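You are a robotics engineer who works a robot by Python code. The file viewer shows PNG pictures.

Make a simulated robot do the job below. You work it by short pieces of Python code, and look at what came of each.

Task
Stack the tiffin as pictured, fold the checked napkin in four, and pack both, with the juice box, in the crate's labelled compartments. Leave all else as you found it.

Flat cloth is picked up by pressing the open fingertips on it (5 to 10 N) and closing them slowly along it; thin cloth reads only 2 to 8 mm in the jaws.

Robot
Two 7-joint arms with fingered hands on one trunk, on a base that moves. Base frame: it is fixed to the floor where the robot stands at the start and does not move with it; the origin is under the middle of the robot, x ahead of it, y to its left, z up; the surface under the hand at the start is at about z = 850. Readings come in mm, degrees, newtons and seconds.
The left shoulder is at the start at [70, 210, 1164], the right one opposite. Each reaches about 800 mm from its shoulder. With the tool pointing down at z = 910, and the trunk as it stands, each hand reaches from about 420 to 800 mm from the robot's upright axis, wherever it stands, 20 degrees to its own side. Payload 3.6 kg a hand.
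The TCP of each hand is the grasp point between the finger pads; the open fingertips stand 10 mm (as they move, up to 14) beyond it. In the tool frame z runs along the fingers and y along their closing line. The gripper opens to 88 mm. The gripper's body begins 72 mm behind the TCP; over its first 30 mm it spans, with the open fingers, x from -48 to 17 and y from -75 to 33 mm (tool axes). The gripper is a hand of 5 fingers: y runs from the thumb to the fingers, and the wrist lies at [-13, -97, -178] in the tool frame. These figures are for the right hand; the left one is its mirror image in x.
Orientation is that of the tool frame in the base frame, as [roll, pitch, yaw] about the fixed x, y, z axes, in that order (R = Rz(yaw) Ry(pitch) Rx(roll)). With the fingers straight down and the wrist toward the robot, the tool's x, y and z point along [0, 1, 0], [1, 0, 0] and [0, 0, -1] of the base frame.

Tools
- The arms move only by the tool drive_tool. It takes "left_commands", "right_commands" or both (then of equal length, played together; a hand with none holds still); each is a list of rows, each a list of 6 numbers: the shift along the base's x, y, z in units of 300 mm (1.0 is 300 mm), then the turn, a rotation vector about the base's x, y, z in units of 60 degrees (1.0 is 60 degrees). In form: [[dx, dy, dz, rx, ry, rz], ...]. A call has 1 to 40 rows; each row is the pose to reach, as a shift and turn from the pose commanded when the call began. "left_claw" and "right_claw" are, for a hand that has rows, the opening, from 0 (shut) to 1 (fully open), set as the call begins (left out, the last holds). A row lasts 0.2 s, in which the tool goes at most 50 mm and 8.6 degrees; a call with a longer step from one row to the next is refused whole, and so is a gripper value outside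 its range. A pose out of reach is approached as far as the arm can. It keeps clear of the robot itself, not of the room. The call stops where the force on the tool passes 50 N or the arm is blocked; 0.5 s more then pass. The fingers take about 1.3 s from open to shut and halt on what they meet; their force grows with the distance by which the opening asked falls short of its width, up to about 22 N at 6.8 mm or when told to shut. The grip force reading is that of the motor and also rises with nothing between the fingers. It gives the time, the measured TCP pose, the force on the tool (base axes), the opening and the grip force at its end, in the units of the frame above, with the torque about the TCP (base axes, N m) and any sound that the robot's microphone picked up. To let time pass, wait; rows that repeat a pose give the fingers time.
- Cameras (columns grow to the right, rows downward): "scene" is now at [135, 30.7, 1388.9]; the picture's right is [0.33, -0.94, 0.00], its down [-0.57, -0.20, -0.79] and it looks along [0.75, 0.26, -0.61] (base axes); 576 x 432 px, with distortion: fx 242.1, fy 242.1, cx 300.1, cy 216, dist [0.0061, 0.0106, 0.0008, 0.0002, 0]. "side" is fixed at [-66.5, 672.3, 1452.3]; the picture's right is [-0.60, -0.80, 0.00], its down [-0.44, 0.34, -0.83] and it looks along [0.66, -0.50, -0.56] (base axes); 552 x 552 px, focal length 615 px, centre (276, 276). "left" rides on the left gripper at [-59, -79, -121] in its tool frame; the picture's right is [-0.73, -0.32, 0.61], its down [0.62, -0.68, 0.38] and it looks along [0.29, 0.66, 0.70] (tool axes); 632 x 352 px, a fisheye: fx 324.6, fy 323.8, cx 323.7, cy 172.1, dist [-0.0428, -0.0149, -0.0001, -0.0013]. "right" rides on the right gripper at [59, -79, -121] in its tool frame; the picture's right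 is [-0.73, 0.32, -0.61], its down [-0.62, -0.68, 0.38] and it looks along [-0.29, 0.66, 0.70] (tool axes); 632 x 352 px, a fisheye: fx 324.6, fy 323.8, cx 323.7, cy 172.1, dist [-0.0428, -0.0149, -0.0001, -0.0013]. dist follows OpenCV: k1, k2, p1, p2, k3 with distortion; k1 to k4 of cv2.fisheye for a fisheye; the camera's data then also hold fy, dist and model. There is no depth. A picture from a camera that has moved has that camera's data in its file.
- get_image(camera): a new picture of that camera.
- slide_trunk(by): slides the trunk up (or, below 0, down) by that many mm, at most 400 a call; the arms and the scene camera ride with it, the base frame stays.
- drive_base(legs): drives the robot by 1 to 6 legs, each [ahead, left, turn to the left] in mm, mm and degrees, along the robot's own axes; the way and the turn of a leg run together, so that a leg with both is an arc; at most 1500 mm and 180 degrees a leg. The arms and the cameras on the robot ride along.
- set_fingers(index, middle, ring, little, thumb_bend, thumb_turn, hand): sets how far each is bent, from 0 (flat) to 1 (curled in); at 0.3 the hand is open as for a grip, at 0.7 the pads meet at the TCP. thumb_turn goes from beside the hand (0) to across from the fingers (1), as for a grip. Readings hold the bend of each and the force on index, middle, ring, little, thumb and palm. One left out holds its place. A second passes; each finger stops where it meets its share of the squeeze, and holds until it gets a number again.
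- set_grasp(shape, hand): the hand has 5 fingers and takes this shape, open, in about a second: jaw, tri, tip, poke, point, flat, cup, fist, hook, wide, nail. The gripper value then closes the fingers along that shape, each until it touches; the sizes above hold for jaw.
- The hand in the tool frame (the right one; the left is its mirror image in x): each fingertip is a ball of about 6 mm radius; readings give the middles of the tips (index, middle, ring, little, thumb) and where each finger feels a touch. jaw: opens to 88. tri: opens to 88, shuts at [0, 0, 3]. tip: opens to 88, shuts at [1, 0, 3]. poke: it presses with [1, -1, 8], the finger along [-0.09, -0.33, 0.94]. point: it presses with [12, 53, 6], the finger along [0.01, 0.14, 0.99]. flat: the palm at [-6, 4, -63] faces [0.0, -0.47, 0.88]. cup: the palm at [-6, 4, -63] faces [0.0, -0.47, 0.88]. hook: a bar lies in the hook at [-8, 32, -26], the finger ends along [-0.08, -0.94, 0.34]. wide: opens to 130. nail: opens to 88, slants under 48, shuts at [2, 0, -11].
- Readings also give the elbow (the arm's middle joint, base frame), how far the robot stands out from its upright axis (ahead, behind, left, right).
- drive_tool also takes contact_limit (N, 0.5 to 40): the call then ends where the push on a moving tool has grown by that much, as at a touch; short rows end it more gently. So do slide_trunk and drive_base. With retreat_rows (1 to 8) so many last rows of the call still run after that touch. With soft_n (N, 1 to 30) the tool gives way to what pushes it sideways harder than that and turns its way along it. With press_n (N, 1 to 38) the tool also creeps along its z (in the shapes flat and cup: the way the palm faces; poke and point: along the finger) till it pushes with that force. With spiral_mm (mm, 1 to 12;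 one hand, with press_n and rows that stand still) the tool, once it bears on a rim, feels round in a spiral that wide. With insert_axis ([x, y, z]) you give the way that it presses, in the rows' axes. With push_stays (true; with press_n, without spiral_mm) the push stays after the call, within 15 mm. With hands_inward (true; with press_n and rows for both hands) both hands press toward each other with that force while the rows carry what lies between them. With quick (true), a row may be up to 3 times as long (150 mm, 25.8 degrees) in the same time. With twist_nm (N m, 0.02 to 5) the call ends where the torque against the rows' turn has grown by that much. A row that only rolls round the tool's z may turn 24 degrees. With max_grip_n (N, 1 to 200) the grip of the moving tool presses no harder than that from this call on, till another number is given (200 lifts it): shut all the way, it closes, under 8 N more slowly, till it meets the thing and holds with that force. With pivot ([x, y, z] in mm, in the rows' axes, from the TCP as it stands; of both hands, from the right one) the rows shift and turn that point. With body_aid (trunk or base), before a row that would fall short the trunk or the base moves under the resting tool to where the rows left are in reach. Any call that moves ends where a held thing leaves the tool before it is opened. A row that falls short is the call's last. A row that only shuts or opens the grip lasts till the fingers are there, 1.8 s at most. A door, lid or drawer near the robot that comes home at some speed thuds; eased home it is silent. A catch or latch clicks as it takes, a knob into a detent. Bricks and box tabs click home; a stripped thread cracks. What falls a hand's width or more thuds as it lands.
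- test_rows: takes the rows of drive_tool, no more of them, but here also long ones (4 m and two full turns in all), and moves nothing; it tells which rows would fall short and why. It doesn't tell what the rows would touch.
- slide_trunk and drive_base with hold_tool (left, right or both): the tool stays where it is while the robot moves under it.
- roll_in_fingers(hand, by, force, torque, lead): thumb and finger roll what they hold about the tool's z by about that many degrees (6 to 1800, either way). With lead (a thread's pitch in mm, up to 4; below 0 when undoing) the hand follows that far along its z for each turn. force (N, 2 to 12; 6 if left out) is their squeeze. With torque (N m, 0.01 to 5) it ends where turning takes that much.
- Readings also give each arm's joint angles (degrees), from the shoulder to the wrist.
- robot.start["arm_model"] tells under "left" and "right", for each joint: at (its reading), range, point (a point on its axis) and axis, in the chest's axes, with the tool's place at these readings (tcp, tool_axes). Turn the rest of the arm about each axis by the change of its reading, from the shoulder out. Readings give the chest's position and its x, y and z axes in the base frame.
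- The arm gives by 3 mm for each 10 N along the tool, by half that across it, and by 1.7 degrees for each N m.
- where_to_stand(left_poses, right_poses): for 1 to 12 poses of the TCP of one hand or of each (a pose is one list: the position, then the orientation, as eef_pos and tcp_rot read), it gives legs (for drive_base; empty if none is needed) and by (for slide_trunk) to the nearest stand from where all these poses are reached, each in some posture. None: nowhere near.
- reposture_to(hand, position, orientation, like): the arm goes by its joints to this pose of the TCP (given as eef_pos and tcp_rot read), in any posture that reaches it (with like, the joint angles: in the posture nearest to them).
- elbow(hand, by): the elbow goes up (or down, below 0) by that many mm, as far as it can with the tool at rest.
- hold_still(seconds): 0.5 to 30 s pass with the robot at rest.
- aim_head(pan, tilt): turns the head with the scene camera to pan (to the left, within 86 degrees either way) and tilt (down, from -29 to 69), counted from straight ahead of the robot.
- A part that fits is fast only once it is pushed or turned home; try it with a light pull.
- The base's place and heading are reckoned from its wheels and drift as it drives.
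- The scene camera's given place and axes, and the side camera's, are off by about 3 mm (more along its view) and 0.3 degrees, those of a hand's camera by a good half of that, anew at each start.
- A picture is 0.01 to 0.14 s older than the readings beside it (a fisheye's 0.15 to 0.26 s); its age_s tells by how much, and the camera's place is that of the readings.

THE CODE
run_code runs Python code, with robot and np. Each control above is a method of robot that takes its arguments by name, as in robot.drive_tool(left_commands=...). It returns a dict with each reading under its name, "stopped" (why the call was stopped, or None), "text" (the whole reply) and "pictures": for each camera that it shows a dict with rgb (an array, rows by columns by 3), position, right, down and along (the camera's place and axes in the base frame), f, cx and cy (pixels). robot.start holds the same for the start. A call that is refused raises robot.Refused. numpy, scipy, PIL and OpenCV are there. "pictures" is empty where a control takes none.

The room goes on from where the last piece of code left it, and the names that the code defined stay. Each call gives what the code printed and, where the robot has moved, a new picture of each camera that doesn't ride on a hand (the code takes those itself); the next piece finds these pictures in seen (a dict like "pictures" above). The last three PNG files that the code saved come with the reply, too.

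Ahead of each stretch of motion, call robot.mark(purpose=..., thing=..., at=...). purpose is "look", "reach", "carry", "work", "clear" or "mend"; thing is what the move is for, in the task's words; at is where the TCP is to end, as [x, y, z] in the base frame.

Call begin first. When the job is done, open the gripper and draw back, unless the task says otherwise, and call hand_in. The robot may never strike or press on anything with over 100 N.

Request:
begin()

```text
The code runs in /workdir/runs/start0.
t: 0.0
left_eef_pos: [387.3, 397.8, 1050.1]
left_tcp_rot: [-179.9, 0.0, 89.9]
left_contact_force: [-0.1, -1.6, -0.3]
left_moment: [0.03, 0.0, 0.0]
left_gripper_width: 87.7
left_grip_force: 0.0
left_shape: jaw
left_bend: [0.3, 0.3, 0.3, 0.3, 0.3, 0.97]
left_finger forces: [0.0, 0.0, 0.0, 0.0, 0.0, 0.0]
left_fingertips: [[-4.9, 49.8, 2.5], [8.4, 50.5, 3.2], [22.9, 50.3, 0.1], [36.4, 48.2, -15.7], [0.3, -49.7, 0.2]]
left_joint angles: [-39.5, 73.9, 61.8, 130.9, 77.1, -81.0, 26.7]
left_elbow: [41.1, 509.5, 1111.8]
right_eef_pos: [530.7, 58.0, 1127.8]
right_tcp_rot: [-179.9, 0.0, 90.0]
right_contact_force: [-0.8, 0.1, 0.4]
right_moment: [-0.03, 0.02, -0.01]
right_gripper_width: 87.3
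right_grip_force: 0.1
right_shape: jaw
right_bend: [0.3, 0.3, 0.3, 0.3, 0.3, 0.97]
right_finger forces: [0.1, 0.1, 0.0, 0.0, 0.0, 0.0]
right_fingertips: [[5.0, 48.7, 2.0], [-9.6, 50.6, 3.2], [-23.3, 50.0, -0.6], [-36.5, 48.7, -15.9], [-0.1, -50.2, 1.0]]
right_joint angles: [117.8, 10.0, -97.6, 90.0, -99.3, 80.9, -98.6]
right_elbow: [342.0, -235.1, 1304.4]
trunk travel left (down, up): [-700.0, 240.0]
robot x, y, heading: [0.6, -0.1, 0.1]
stands out: [595.0, 267.0, 582.0, 292.0]
chest position: [2.2, 2.5, 1164.5]
chest axes: [[1.0, 0.0, -0.0022], [0.0, 1.0, -0.0017], [0.0022, 0.0017, 1.0]]
head pan, tilt: [19.1, 37.3]
at 0 s; pictures: scene, side
```

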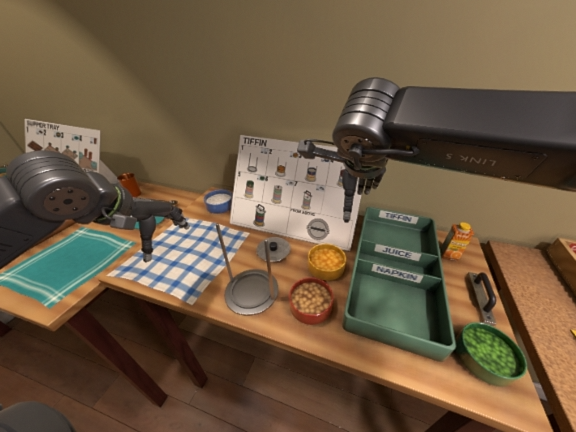

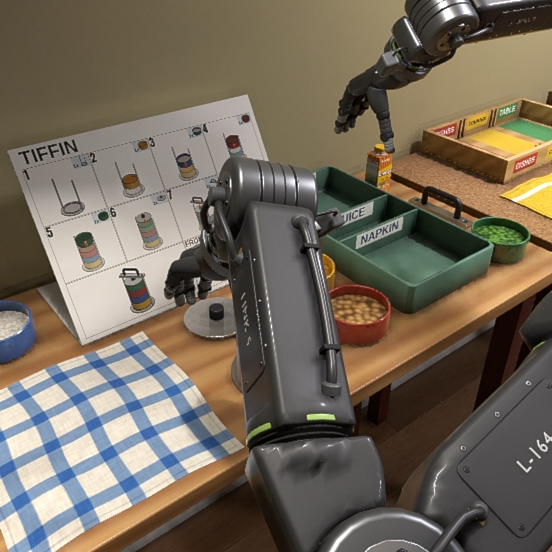

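```python
import numpy as np, cv2
from PIL import Image
print(robot.start.keys())
P={}
for c in ['scene','side','left','right']:
    r=robot.get_image(camera=c)
    P[c]=r['pictures'][c]
    print(c,{k:v for k,v in P[c].items() if k!='rgb'})
def save(p,name,box=None,s=2):
    im=Image.fromarray(p['rgb'] if isinstance(p,dict) else p)
    if box: im=im.crop(box)
    im=im.resize((int(im.width*s),int(im.height*s)),Image.LANCZOS)
    im.save(name)
save(P['left'],'l.png'); save(P['right'],'r.png'); save(P['side'],'s.png',(0,80,290,350),4)
print(robot.start['arm_model'])
```

```text
dict_keys(['stopped', 'text', 't', 'left_eef_pos', 'left_tcp_rot', 'left_contact_force', 'left_moment', 'left_gripper_width', 'left_grip_force', 'left_shape', 'left_bend', 'left_finger forces', 'left_fingertips', 'left_joint angles', 'left_elbow', 'right_eef_pos', 'right_tcp_rot', 'right_contact_force', 'right_moment', 'right_gripper_width', 'right_grip_force', 'right_shape', 'right_bend', 'right_finger forces', 'right_fingertips', 'right_joint angles', 'right_elbow', 'trunk travel left (down, up)', 'robot x, y, heading', 'stands out', 'chest position', 'chest axes', 'head pan, tilt', 'pictures', 'arm_model'])
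scene {'position': array([ 135. ,   30.7, 1388.9]), 'right': array([ 3.279e-01, -9.447e-01,  9.000e-04]), 'down': array([-0.5744, -0.2001, -0.7938]), 'along': array([ 0.75  ,  0.2598, -0.6082]), 'f': 242.1, 'cx': 300.1, 'cy': 216.0, 'fy': 242.1, 'dist': array([0.0061, 0.0106, 0.0008, 0.0002, 0.    ]), 'model': 'radial', 'age_s': 0.098}
side {'position': array([ -66.5,  672.3, 1452.3]), 'right': array([-0.605 , -0.7962,  0.    ]), 'down': array([-0.442 ,  0.3358, -0.8318]), 'along': array([ 0.6623, -0.5032, -0.5551]), 'f': 614.9, 'cx': 276.0, 'cy': 276.0, 'age_s': 0.088}
left {'position': array([ 309. ,  339.7, 1169.7]), 'right': array([-0.3217, -0.7272, -0.6064]), 'down': array([-0.683 ,  0.6218, -0.3833]), 'along': array([ 0.6558,  0.2908, -0.6966]), 'f': 324.6, 'cx': 323.7, 'cy': 172.1, 'fy': 323.8, 'dist': array([-0.0428, -0.0149, -0.0001, -0.0013]), 'model': 'fisheye', 'age_s': 0.18}
right {'position': array([ 451. ,  117.3, 1249.3]), 'right': array([ 0.323 , -0.727 ,  0.6058]), 'down': array([-0.6814, -0.6229, -0.3842]), 'along': array([ 0.6568, -0.2887, -0.6966]), 'f': 324.6, 'cx': 323.7, 'cy': 172.1, 'fy': 323.8, 'dist': array([-0.0428, -0.0149, -0.0001, -0.0013]), 'model': 'fisheye', 'age_s': 0.165}
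{'left': {'at': [-39.49, 73.91, 61.82, 130.86, 77.09, -81.02, 26.67], 'range': [[-66.0, 170.0], [-23.0, 147.0], [-147.0, 147.0], [2.0, 144.0], [-164.0, 164.0], [-81.0, 81.0], [-172.0, 172.0]], 'point': [[67.5, 140.4, 0.5], [67.5, 208.4, 0.6], [51.3, 296.8, -18.9], [39.8, 510.3, -54.2], [127.4, 494.7, -14.1], [285.4, 406.7, 66.7], [318.6, 406.8, 22.9]], 'axis': [[0.0, -1.0, -0.0017], [0.7731, 0.0011, -0.6343], [0.1758, -0.9612, 0.2126], [0.3937, -0.1293, -0.9101], [-0.7974, 0.4446, -0.4081], [-0.3578, -0.8929, -0.2734], [-0.6044, -0.0017, 0.7967]], 'slides': [False, False, False, False, False, False, False], 'tcp': [382.8, 394.5, -110.8], 'tool_axes': [[0.0002, 1.0, 0.0024], [1.0, -0.0002, 0.0032], [0.0032, 0.0024, -1.0]]}, 'right': {'at': [117.76, 10.03, -97.57, 90.04, -99.26, 80.85, -98.62], 'range': [[-66.0, 170.0], [-23.0, 147.0], [-147.0, 147.0], [2.0, 144.0], [-164.0, 164.0], [-81.0, 81.0], [-172.0, 172.0]], 'point': [[67.5, -144.3, 0.1], [67.5, -212.2, -0.1], [147.6, -228.3, 42.3], [340.7, -237.5, 140.1], [386.0, -151.5, 150.3], [428.3, 41.8, 143.5], [461.5, 41.9, 99.7]], 'axis': [[0.0, -1.0, -0.0017], [0.4677, 0.0015, -0.8839], [0.8704, -0.1749, 0.4603], [-0.4433, 0.1283, 0.8871], [0.2137, 0.9763, -0.0344], [-0.7878, 0.1514, -0.597], [0.6043, 0.0025, -0.7968]], 'slides': [False, False, False, False, False, False, False], 'tcp': [525.7, 54.9, -34.0], 'tool_axes': [[-0.0003, 1.0, 0.0029], [1.0, 0.0003, 0.0031], [0.0031, 0.0029, -1.0]]}}
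at 0 s; pictures: l.png, r.png, s.png
```

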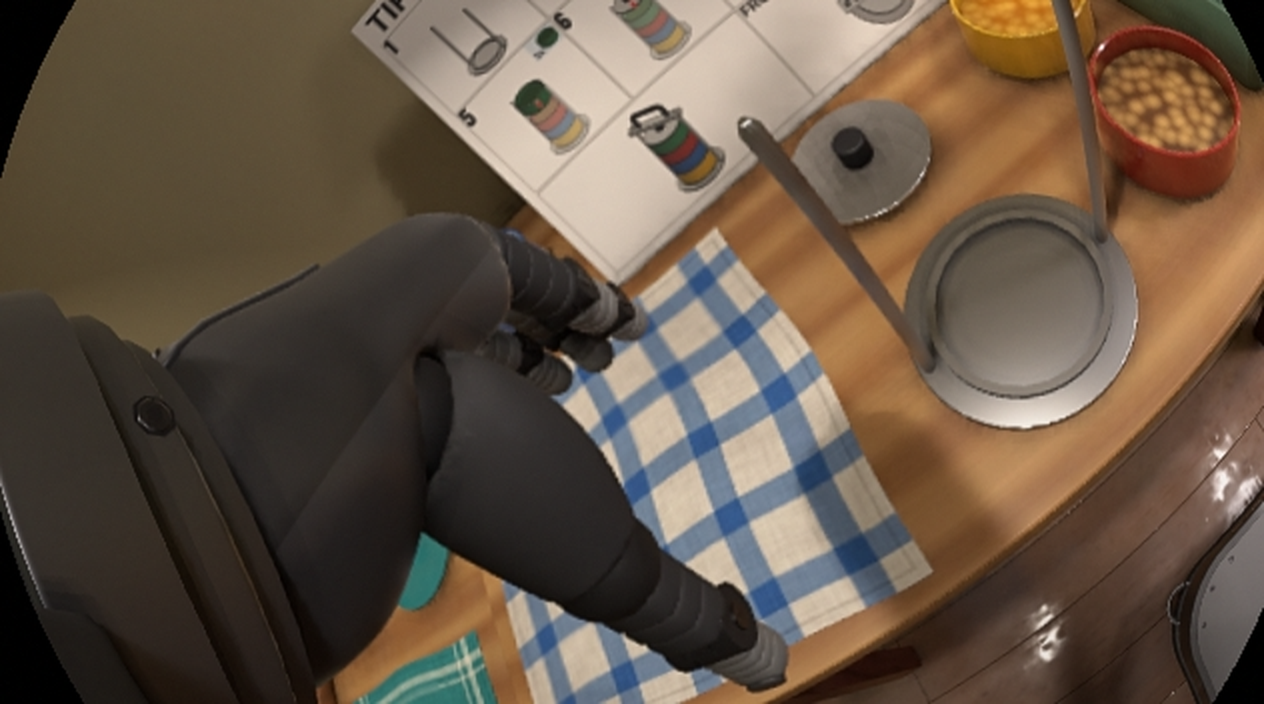

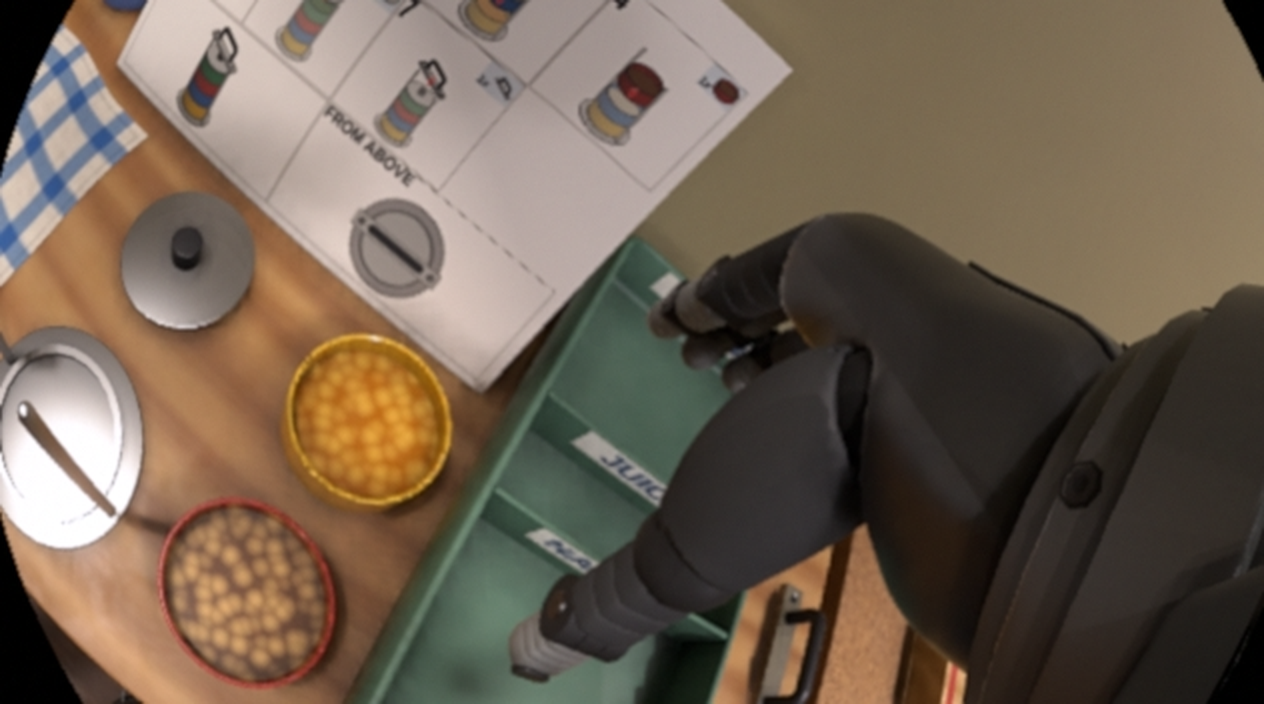

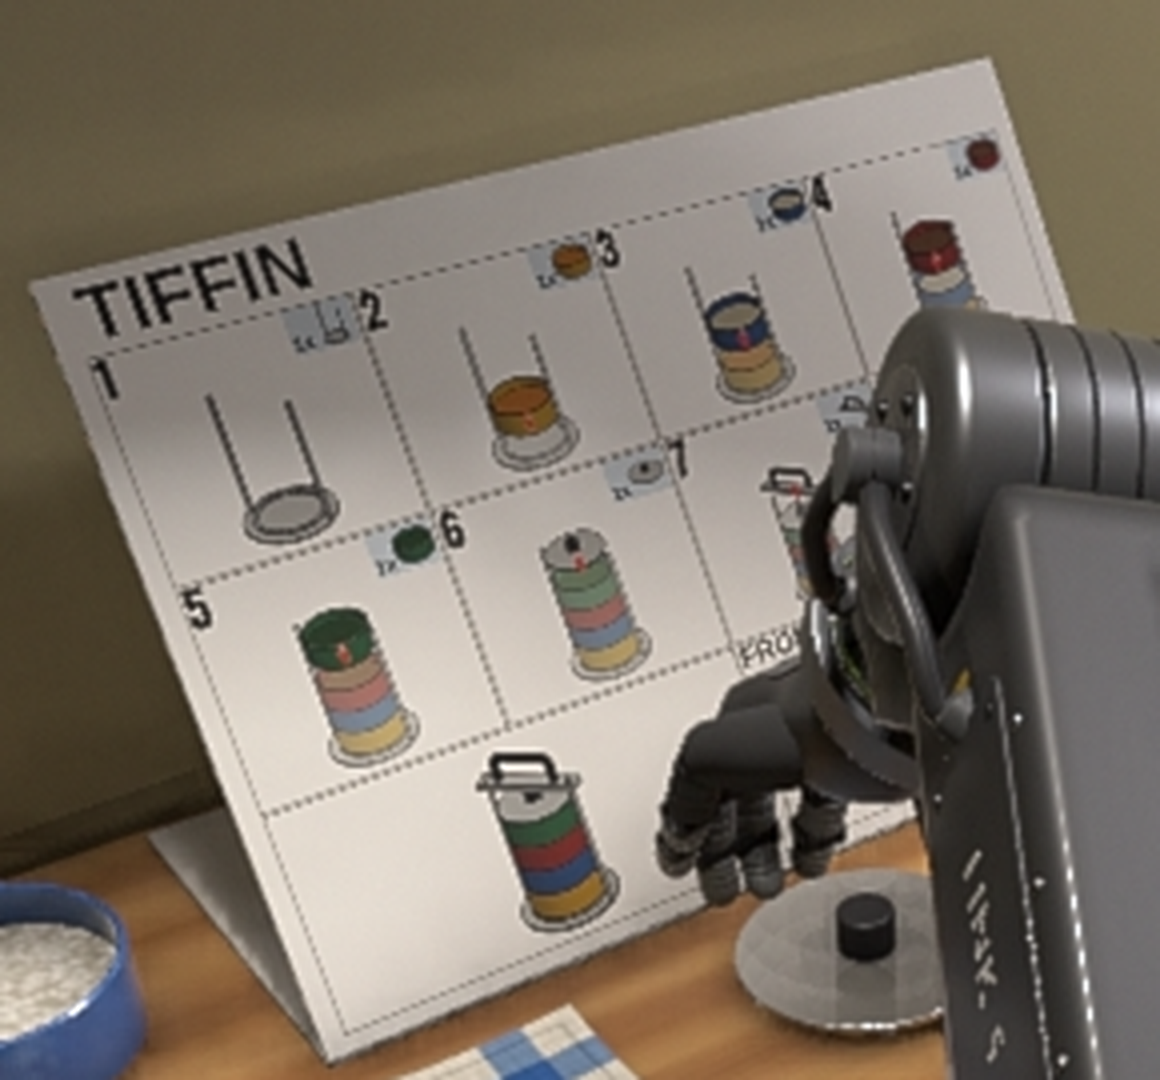

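```python
save(P['scene'],'a.png',(200,120,400,340),6); save(P['scene'],'b.png',(340,190,576,400),5); save(P['side'],'c.png',(290,120,552,360),5)
```

```text
at 0 s; pictures: a.png, b.png, c.png
```

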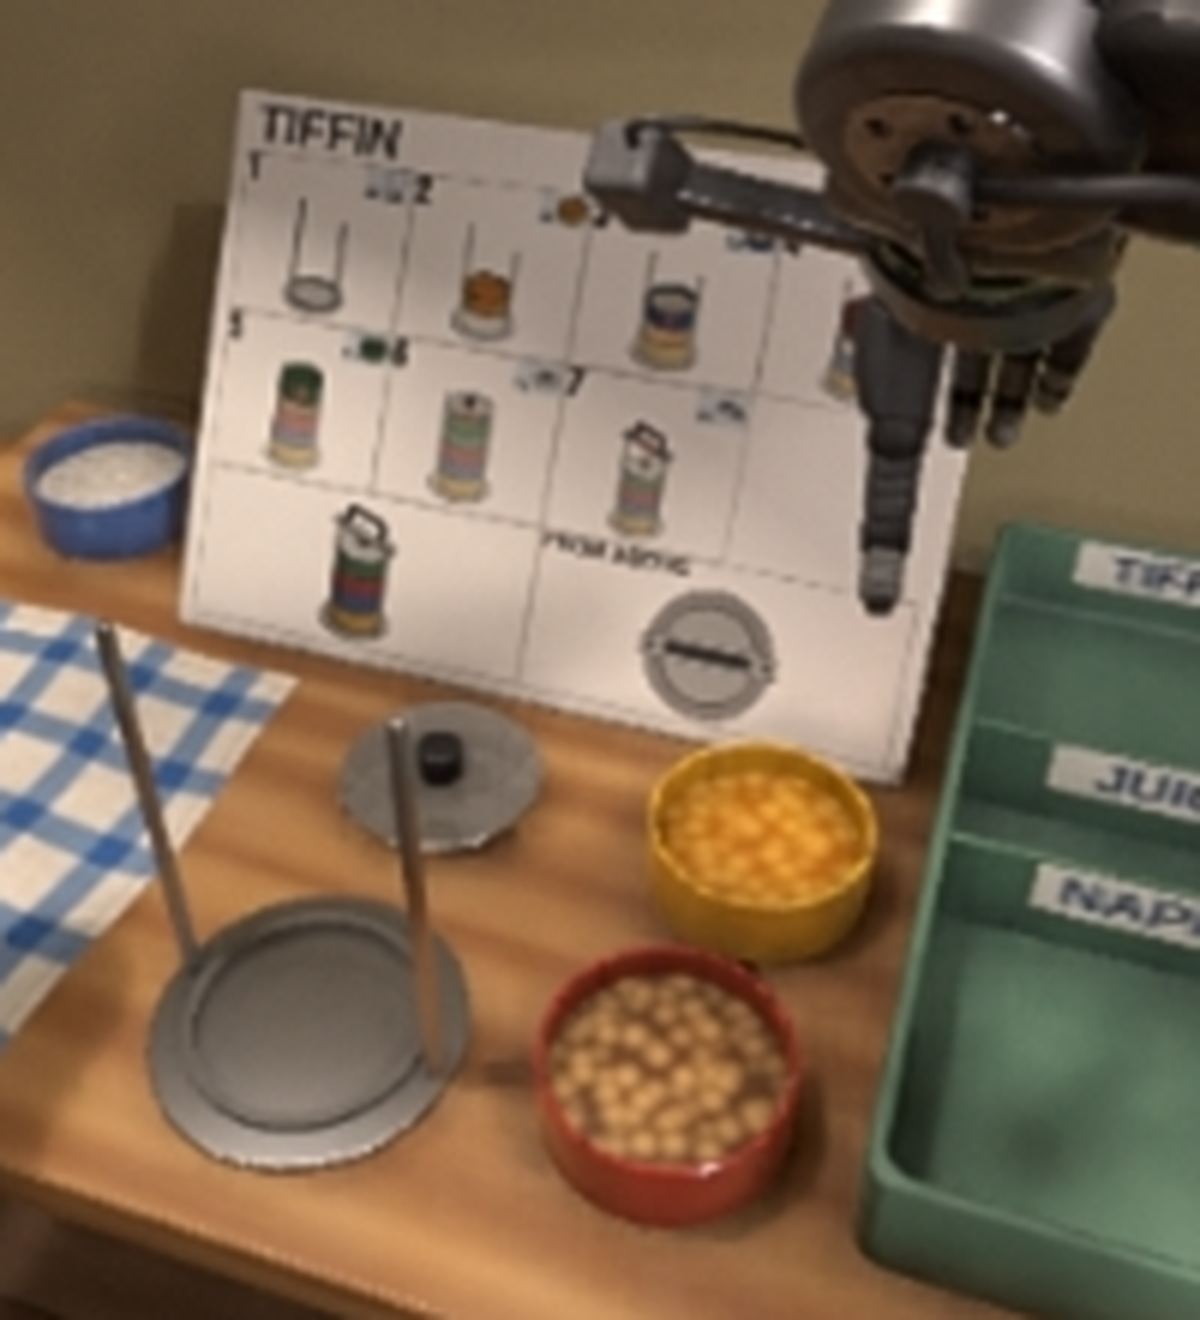

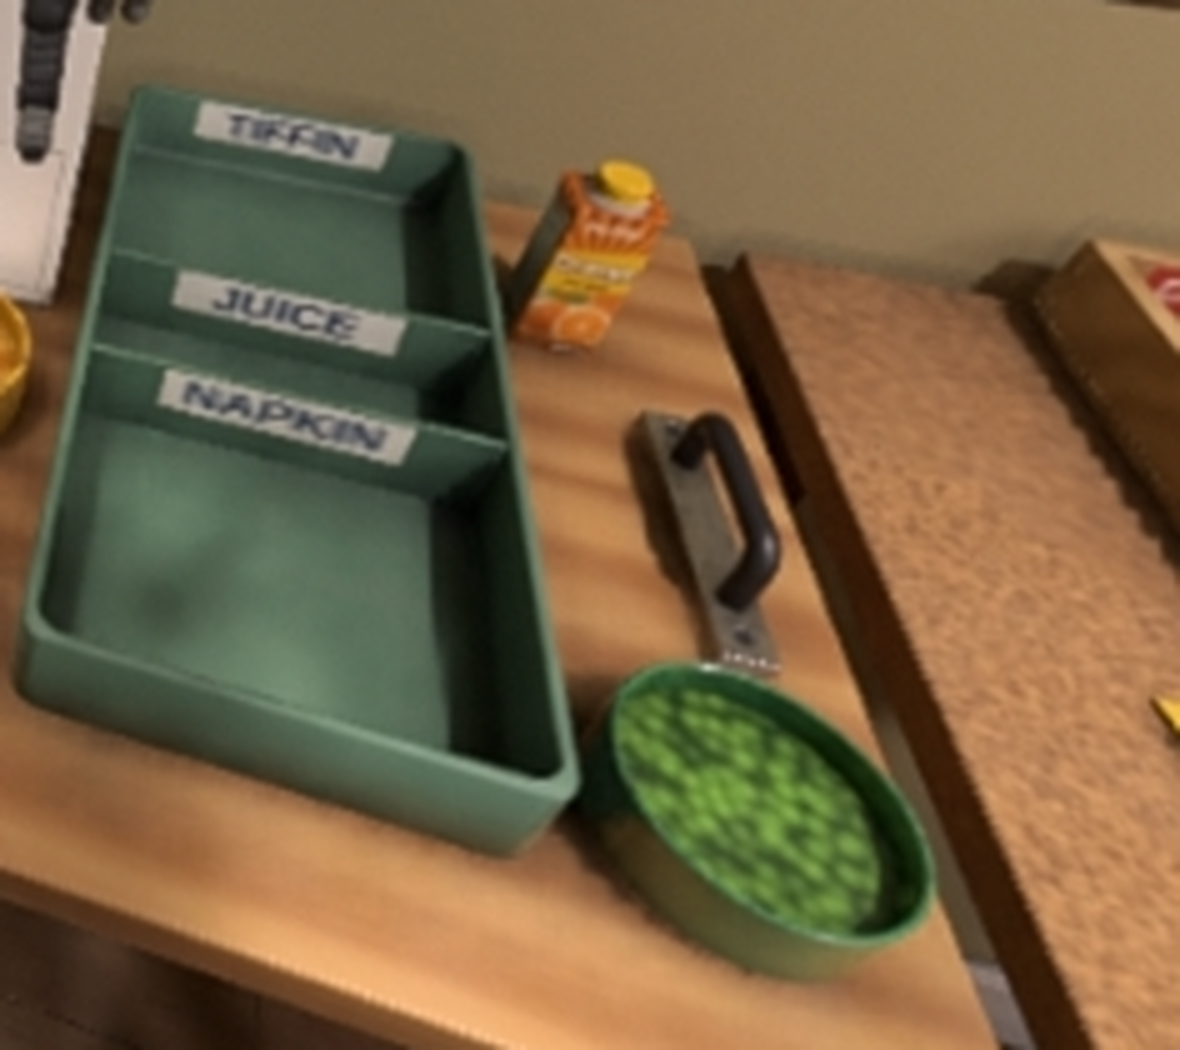

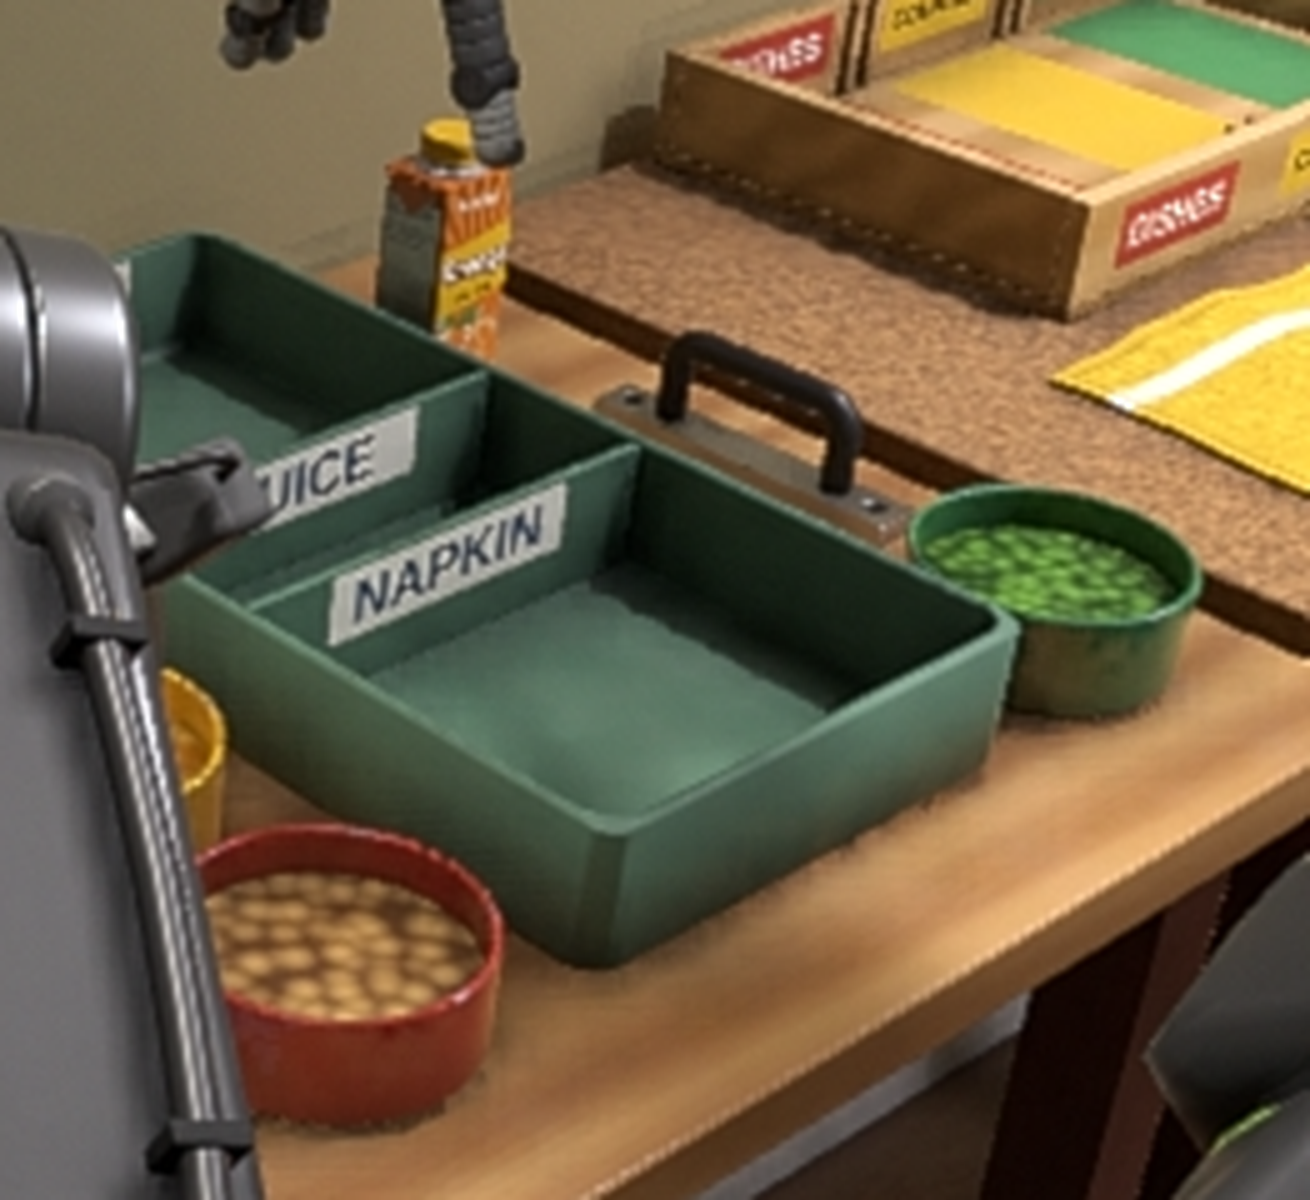

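```python
from scipy.spatial.transform import Rotation as Rot
from scipy.optimize import least_squares
def KD(p):
    K=np.array([[p['f'],0,p['cx']],[0,p.get('fy',p['f']),p['cy']],[0,0,1.]])
    return K,np.array(p.get('dist',np.zeros(5)),float),p.get('model','pin')
def CR(p):
    M=np.array([p['right'],p['down'],p['along']],float)
    u,s,v=np.linalg.svd(M); return u@v
def proj(p,X):
    X=np.atleast_2d(np.array(X,float)); c=(X-p['position'])@CR(p).T
    K,D,m=KD(p)
    if m=='fisheye':
        r=np.hypot(c[:,0],c[:,1]); th=np.arctan2(r,c[:,2])
        td=th*(1+D[0]*th**2+D[1]*th**4+D[2]*th**6+D[3]*th**8)
        x=td*c[:,0]/np.maximum(r,1e-9); y=td*c[:,1]/np.maximum(r,1e-9)
        x=np.where(th>1.45,1e3,x)
    else:
        z=np.maximum(c[:,2],1e-3)
        x=c[:,0]/z; y=c[:,1]/z; r2=x*x+y*y
        k=1+D[0]*r2+D[1]*r2**2+D[4]*r2**3
        x,y=x*k+2*D[2]*x*y+D[3]*(r2+2*x*x), y*k+D[2]*(r2+2*y*y)+2*D[3]*x*y
    return np.stack([K[0,0]*x+K[0,2],K[1,1]*y+K[1,2]],1)
def ray(p,uv):
    uv=np.atleast_2d(np.array(uv,float)); K,D,m=KD(p)
    if m=='fisheye':
        x=(uv[:,0]-K[0,2])/K[0,0]; y=(uv[:,1]-K[1,2])/K[1,1]; td=np.hypot(x,y); th=td.copy()
        for _ in range(30): th=td/(1+D[0]*th**2+D[1]*th**4+D[2]*th**6+D[3]*th**8)
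        s=np.sin(th)/np.maximum(td,1e-9); d=np.stack([x*s,y*s,np.cos(th)],1)
    else:
        n=cv2.undistortPoints(uv.reshape(-1,1,2),K,D).reshape(-1,2); d=np.c_[n,np.ones(len(n))]
        d/=np.linalg.norm(d,axis=1)[:,None]
    return d@CR(p)
def onz(p,uv,z):
    d=ray(p,uv); t=(z-p['position'][2])/d[:,2]; return p['position']+d*t[:,None]
def tri(*obs):
    A=np.zeros((3,3));b=np.zeros(3)
    for p,uv in obs:
        d=ray(p,uv)[0]; M=np.eye(3)-np.outer(d,d); A+=M; b+=M@p['position']
    X=np.linalg.solve(A,b)
    return X.round(1),[ (proj(p,X)[0]-uv).round(1).tolist() for p,uv in obs]
def ortho(p,z,xr,yr,s=2,name=None,grid=50):
    xs=np.arange(xr[1],xr[0],-1/s); ys=np.arange(yr[1],yr[0],-1/s)
    Y,X=np.meshgrid(ys,xs); uv=proj(p,np.c_[X.ravel(),Y.ravel(),np.full(X.size,z)]).astype(np.float32)
    im=cv2.remap(p['rgb'],uv[:,0].reshape(X.shape),uv[:,1].reshape(X.shape),cv2.INTER_CUBIC).copy()
    if grid:
        ov=im.copy()
        for x in range(int(np.ceil(xr[0]/grid)*grid),int(xr[1]),grid):
            r=int(round((xr[1]-x)*s)); cv2.line(ov,(0,r),(im.shape[1],r),(255,255,255),1); cv2.putText(im,str(x),(2,r-2),0,0.45,(255,255,0),1);cv2.putText(ov,str(x),(2,r-2),0,0.45,(255,255,0),1)
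        for y in range(int(np.ceil(yr[0]/grid)*grid),int(yr[1]),grid):
            c=int(round((yr[1]-y)*s)); cv2.line(ov,(c,0),(c,im.shape[0]),(255,255,255),1); cv2.putText(im,str(y),(c+2,12),0,0.45,(255,255,0),1);cv2.putText(ov,str(y),(c+2,12),0,0.45,(255,255,0),1)
        im=cv2.addWeighted(im,0.7,ov,0.3,0)
    if name: Image.fromarray(im).save(name)
    return im
P0=dict(P)
ortho(P['scene'],850,(250,850),(-450,800),1.2,'a.png');ortho(P['side'],850,(250,850),(-450,800),1.2,'b.png');ortho(P['left'],850,(300,750),(0,700),2,'c.png');
```

```text
at 0 s; pictures: a.png, b.png, c.png
```

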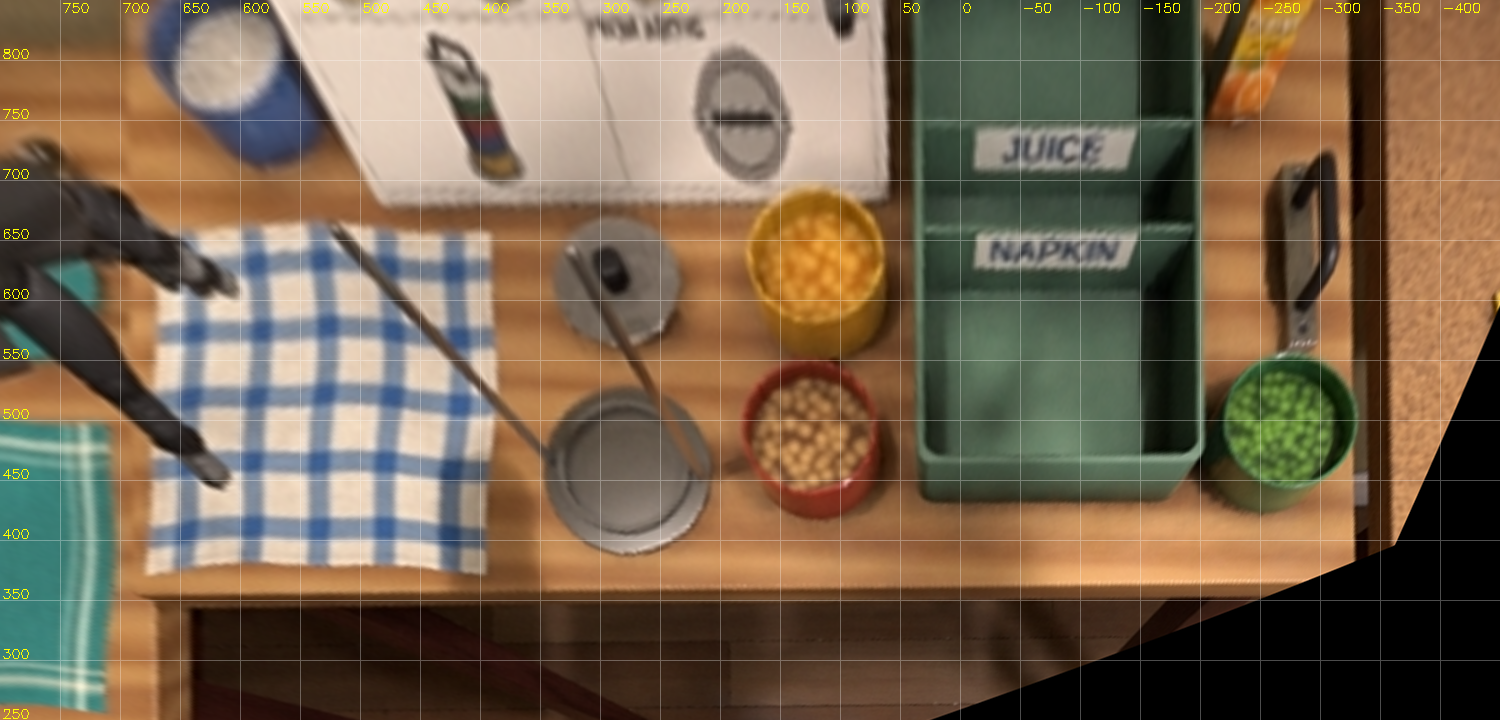

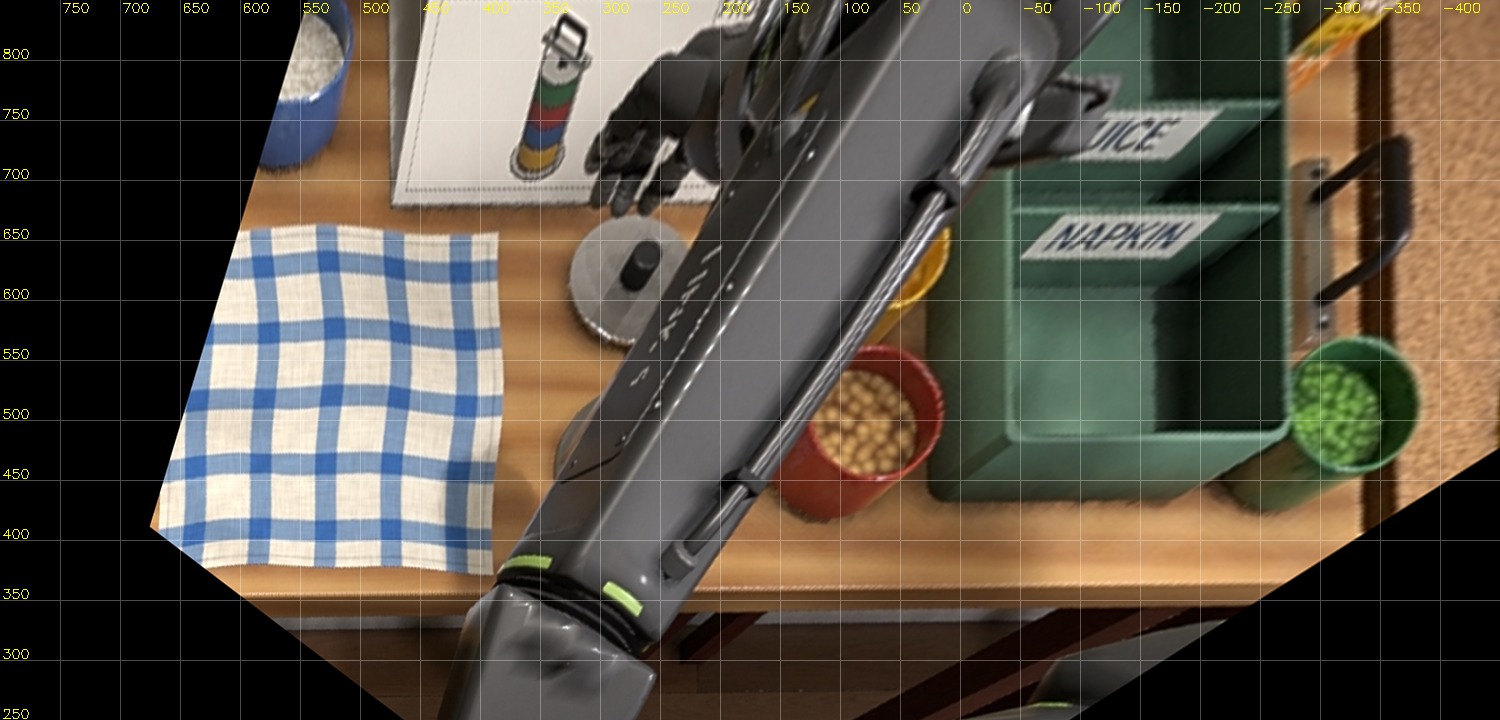

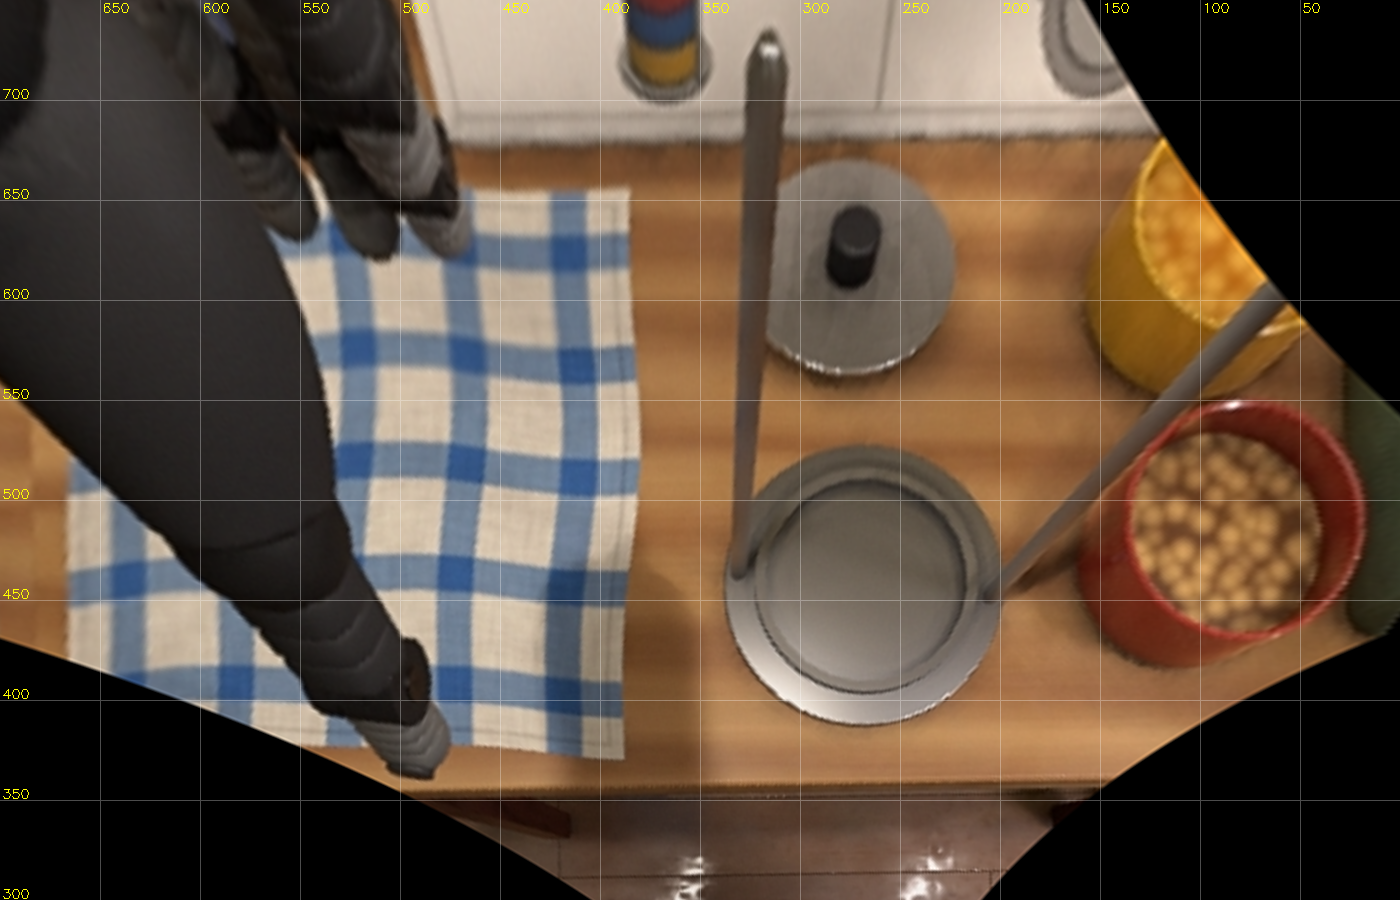

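```python
def tile(ims,name,cols=2):
    h=max(i.shape[0] for i in ims); w=max(i.shape[1] for i in ims); rows=(len(ims)+cols-1)//cols
    T=np.zeros((h*rows,w*cols,3),np.uint8)
    for k,i in enumerate(ims): T[(k//cols)*h:(k//cols)*h+i.shape[0],(k%cols)*w:(k%cols)*w+i.shape[1]]=i
    Image.fromarray(T).save(name)
tile([ortho(P[c],897,(390,690),(30,200),2.2,grid=20) for c in ['scene','side','left','right']],'a.png',4)
print('rodL tip',tri((P['scene'],(200+105/6,120+626/6)),(P['left'],(745/2,122/2))))
print('rodR tip',tri((P['scene'],(200+397/6,120+722/6)),(P['right'],(23/2,405/2))))
print('rodL base',tri((P['scene'],(200+192/6,120+965/6)),(P['left'],(926/2,366/2))))
print('rodR base',tri((P['scene'],(200+435/6,120+1072/6)),(P['right'],(111/2,513/2)),(P['left'],(1100/2,236/2))))
print('knob top',tri((P['scene'],(200+440/6,120+748/6)),(P['right'],(188/2,241/2)),(P['left'],(848/2,141/2)),(P['side'],(865/4,80+912/4))))
print('juice cap',tri((P['scene'],(340+627/5,190+178/5)),(P['side'],(290+452/5,120+132/5))))
print('hole near',tri((P['scene'],(340+745/5,190+637/5)),(P['side'],(290+872/5,120+505/5))))
print('hole far',tri((P['scene'],(340+673/5,190+430/5)),(P['side'],(290+632/5,120+398/5))))
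print('crate',tri((P['scene'],(340+505/5,190+445/5)),(P['side'],(290+637/5,120+448/5))),tri((P['scene'],(340+490/5,190+332/5)),(P['side'],(290+485/5,120+373/5))),tri((P['scene'],(340+92/5,190+346/5)),(P['side'],(290+250/5,120+606/5))))
print('card top', tri((P['scene'],(200+243/6,120+90/6)),(P['side'],(29/4,80+283/4)),(P['left'],(353/2,32/2))), tri((P['side'],(990/4,80+57/4)),(P['right'],(792/2,70/2))))
```

```text
rodL tip (array([ 457.9,  331.1, 1056.2]), [[-0.0, 0.3], [-0.8, -0.6]])
rodR tip (array([ 451.6,  211.3, 1051.2]), [[0.8, 0.4], [-1.6, -1.9]])
rodL base (array([458. , 332.7, 863.5]), [[0.0, -0.0], [0.0, 0.0]])
rodR base (array([449.5, 208.9, 856.2]), [[1.3, -0.0], [-1.9, -0.6], [-0.4, 0.5]])
knob top (array([610.3, 277.7, 873.4]), [[1.1, -0.0], [-2.0, 1.1], [-0.8, 0.1], [-0.8, -0.3]])
juice cap (array([ 758. , -224.3,  971.4]), [[0.0, -0.4], [0.2, 0.5]])
hole near (array([ 565. , -278.6,  864. ]), [[-0.0, -0.2], [0.2, 0.2]])
hole far (array([ 686.7, -273.3,  864.4]), [[-0.0, -0.1], [0.1, 0.1]])
crate (array([ 598.4, -168.3,  911.5]), [[0.0, 0.4], [-0.3, -0.4]]) (array([ 678.1, -169.2,  910.9]), [[-0.0, 0.1], [-0.1, -0.1]]) (array([597.5,  28.7, 911.9]), [[0.0, -0.0], [0.0, 0.0]])
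card top (array([ 823.7,  476.8, 1113.8]), [[0.3, 0.3], [-0.1, 0.6], [-1.0, -0.3]]) (array([ 832.4,   53.2, 1114.5]), [[-0.1, -0.4], [-0.4, 0.4]])
at 0 s; pictures: a.png
```

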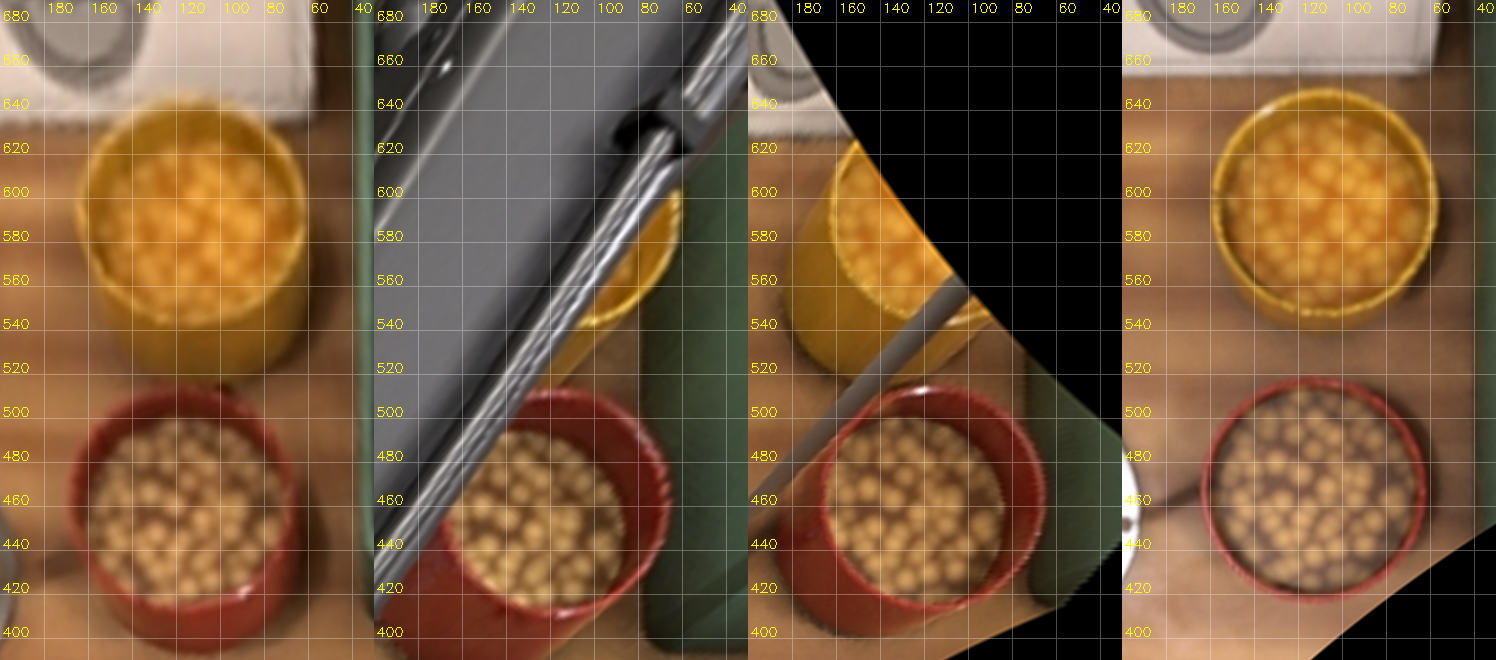

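```python
tile([ortho(P[c],0,(-100,1100),(-600,1100),0.42,grid=100) for c in ['scene','side','left','right']],'a.png',2)
save(P['scene'],'b.png',None,2.5)
D=[180,0,90]
for nm,l,r in [('all tiffin',[[757,570,880]+D,[455,270,885]+D,[455,270,1090]+D],[[597,110,880]+D,[466,115,880]+D,[470,-245,880]+D,[455,270,885]+D,[455,270,1120]+D,[626,-276,900,180,0,0],[611,277,865]+D]),
               ('pack',None,[[455,270,1090]+D,[760,-70,1180]+D,[760,-70,1090]+D,[758,-224,940]+D])]:
    kw={}
    if l: kw['left_poses']=l
    if r: kw['right_poses']=r
    print(nm,robot.where_to_stand(**kw)['text'])
```

```text
all tiffin legs: [[75.0, 225.0, 0.0]]
by: -100.0
pack legs: [[150.0, 150.0, 0.0]]
by: 0.0
at 0 s; pictures: scene, side, a.png, b.png
```

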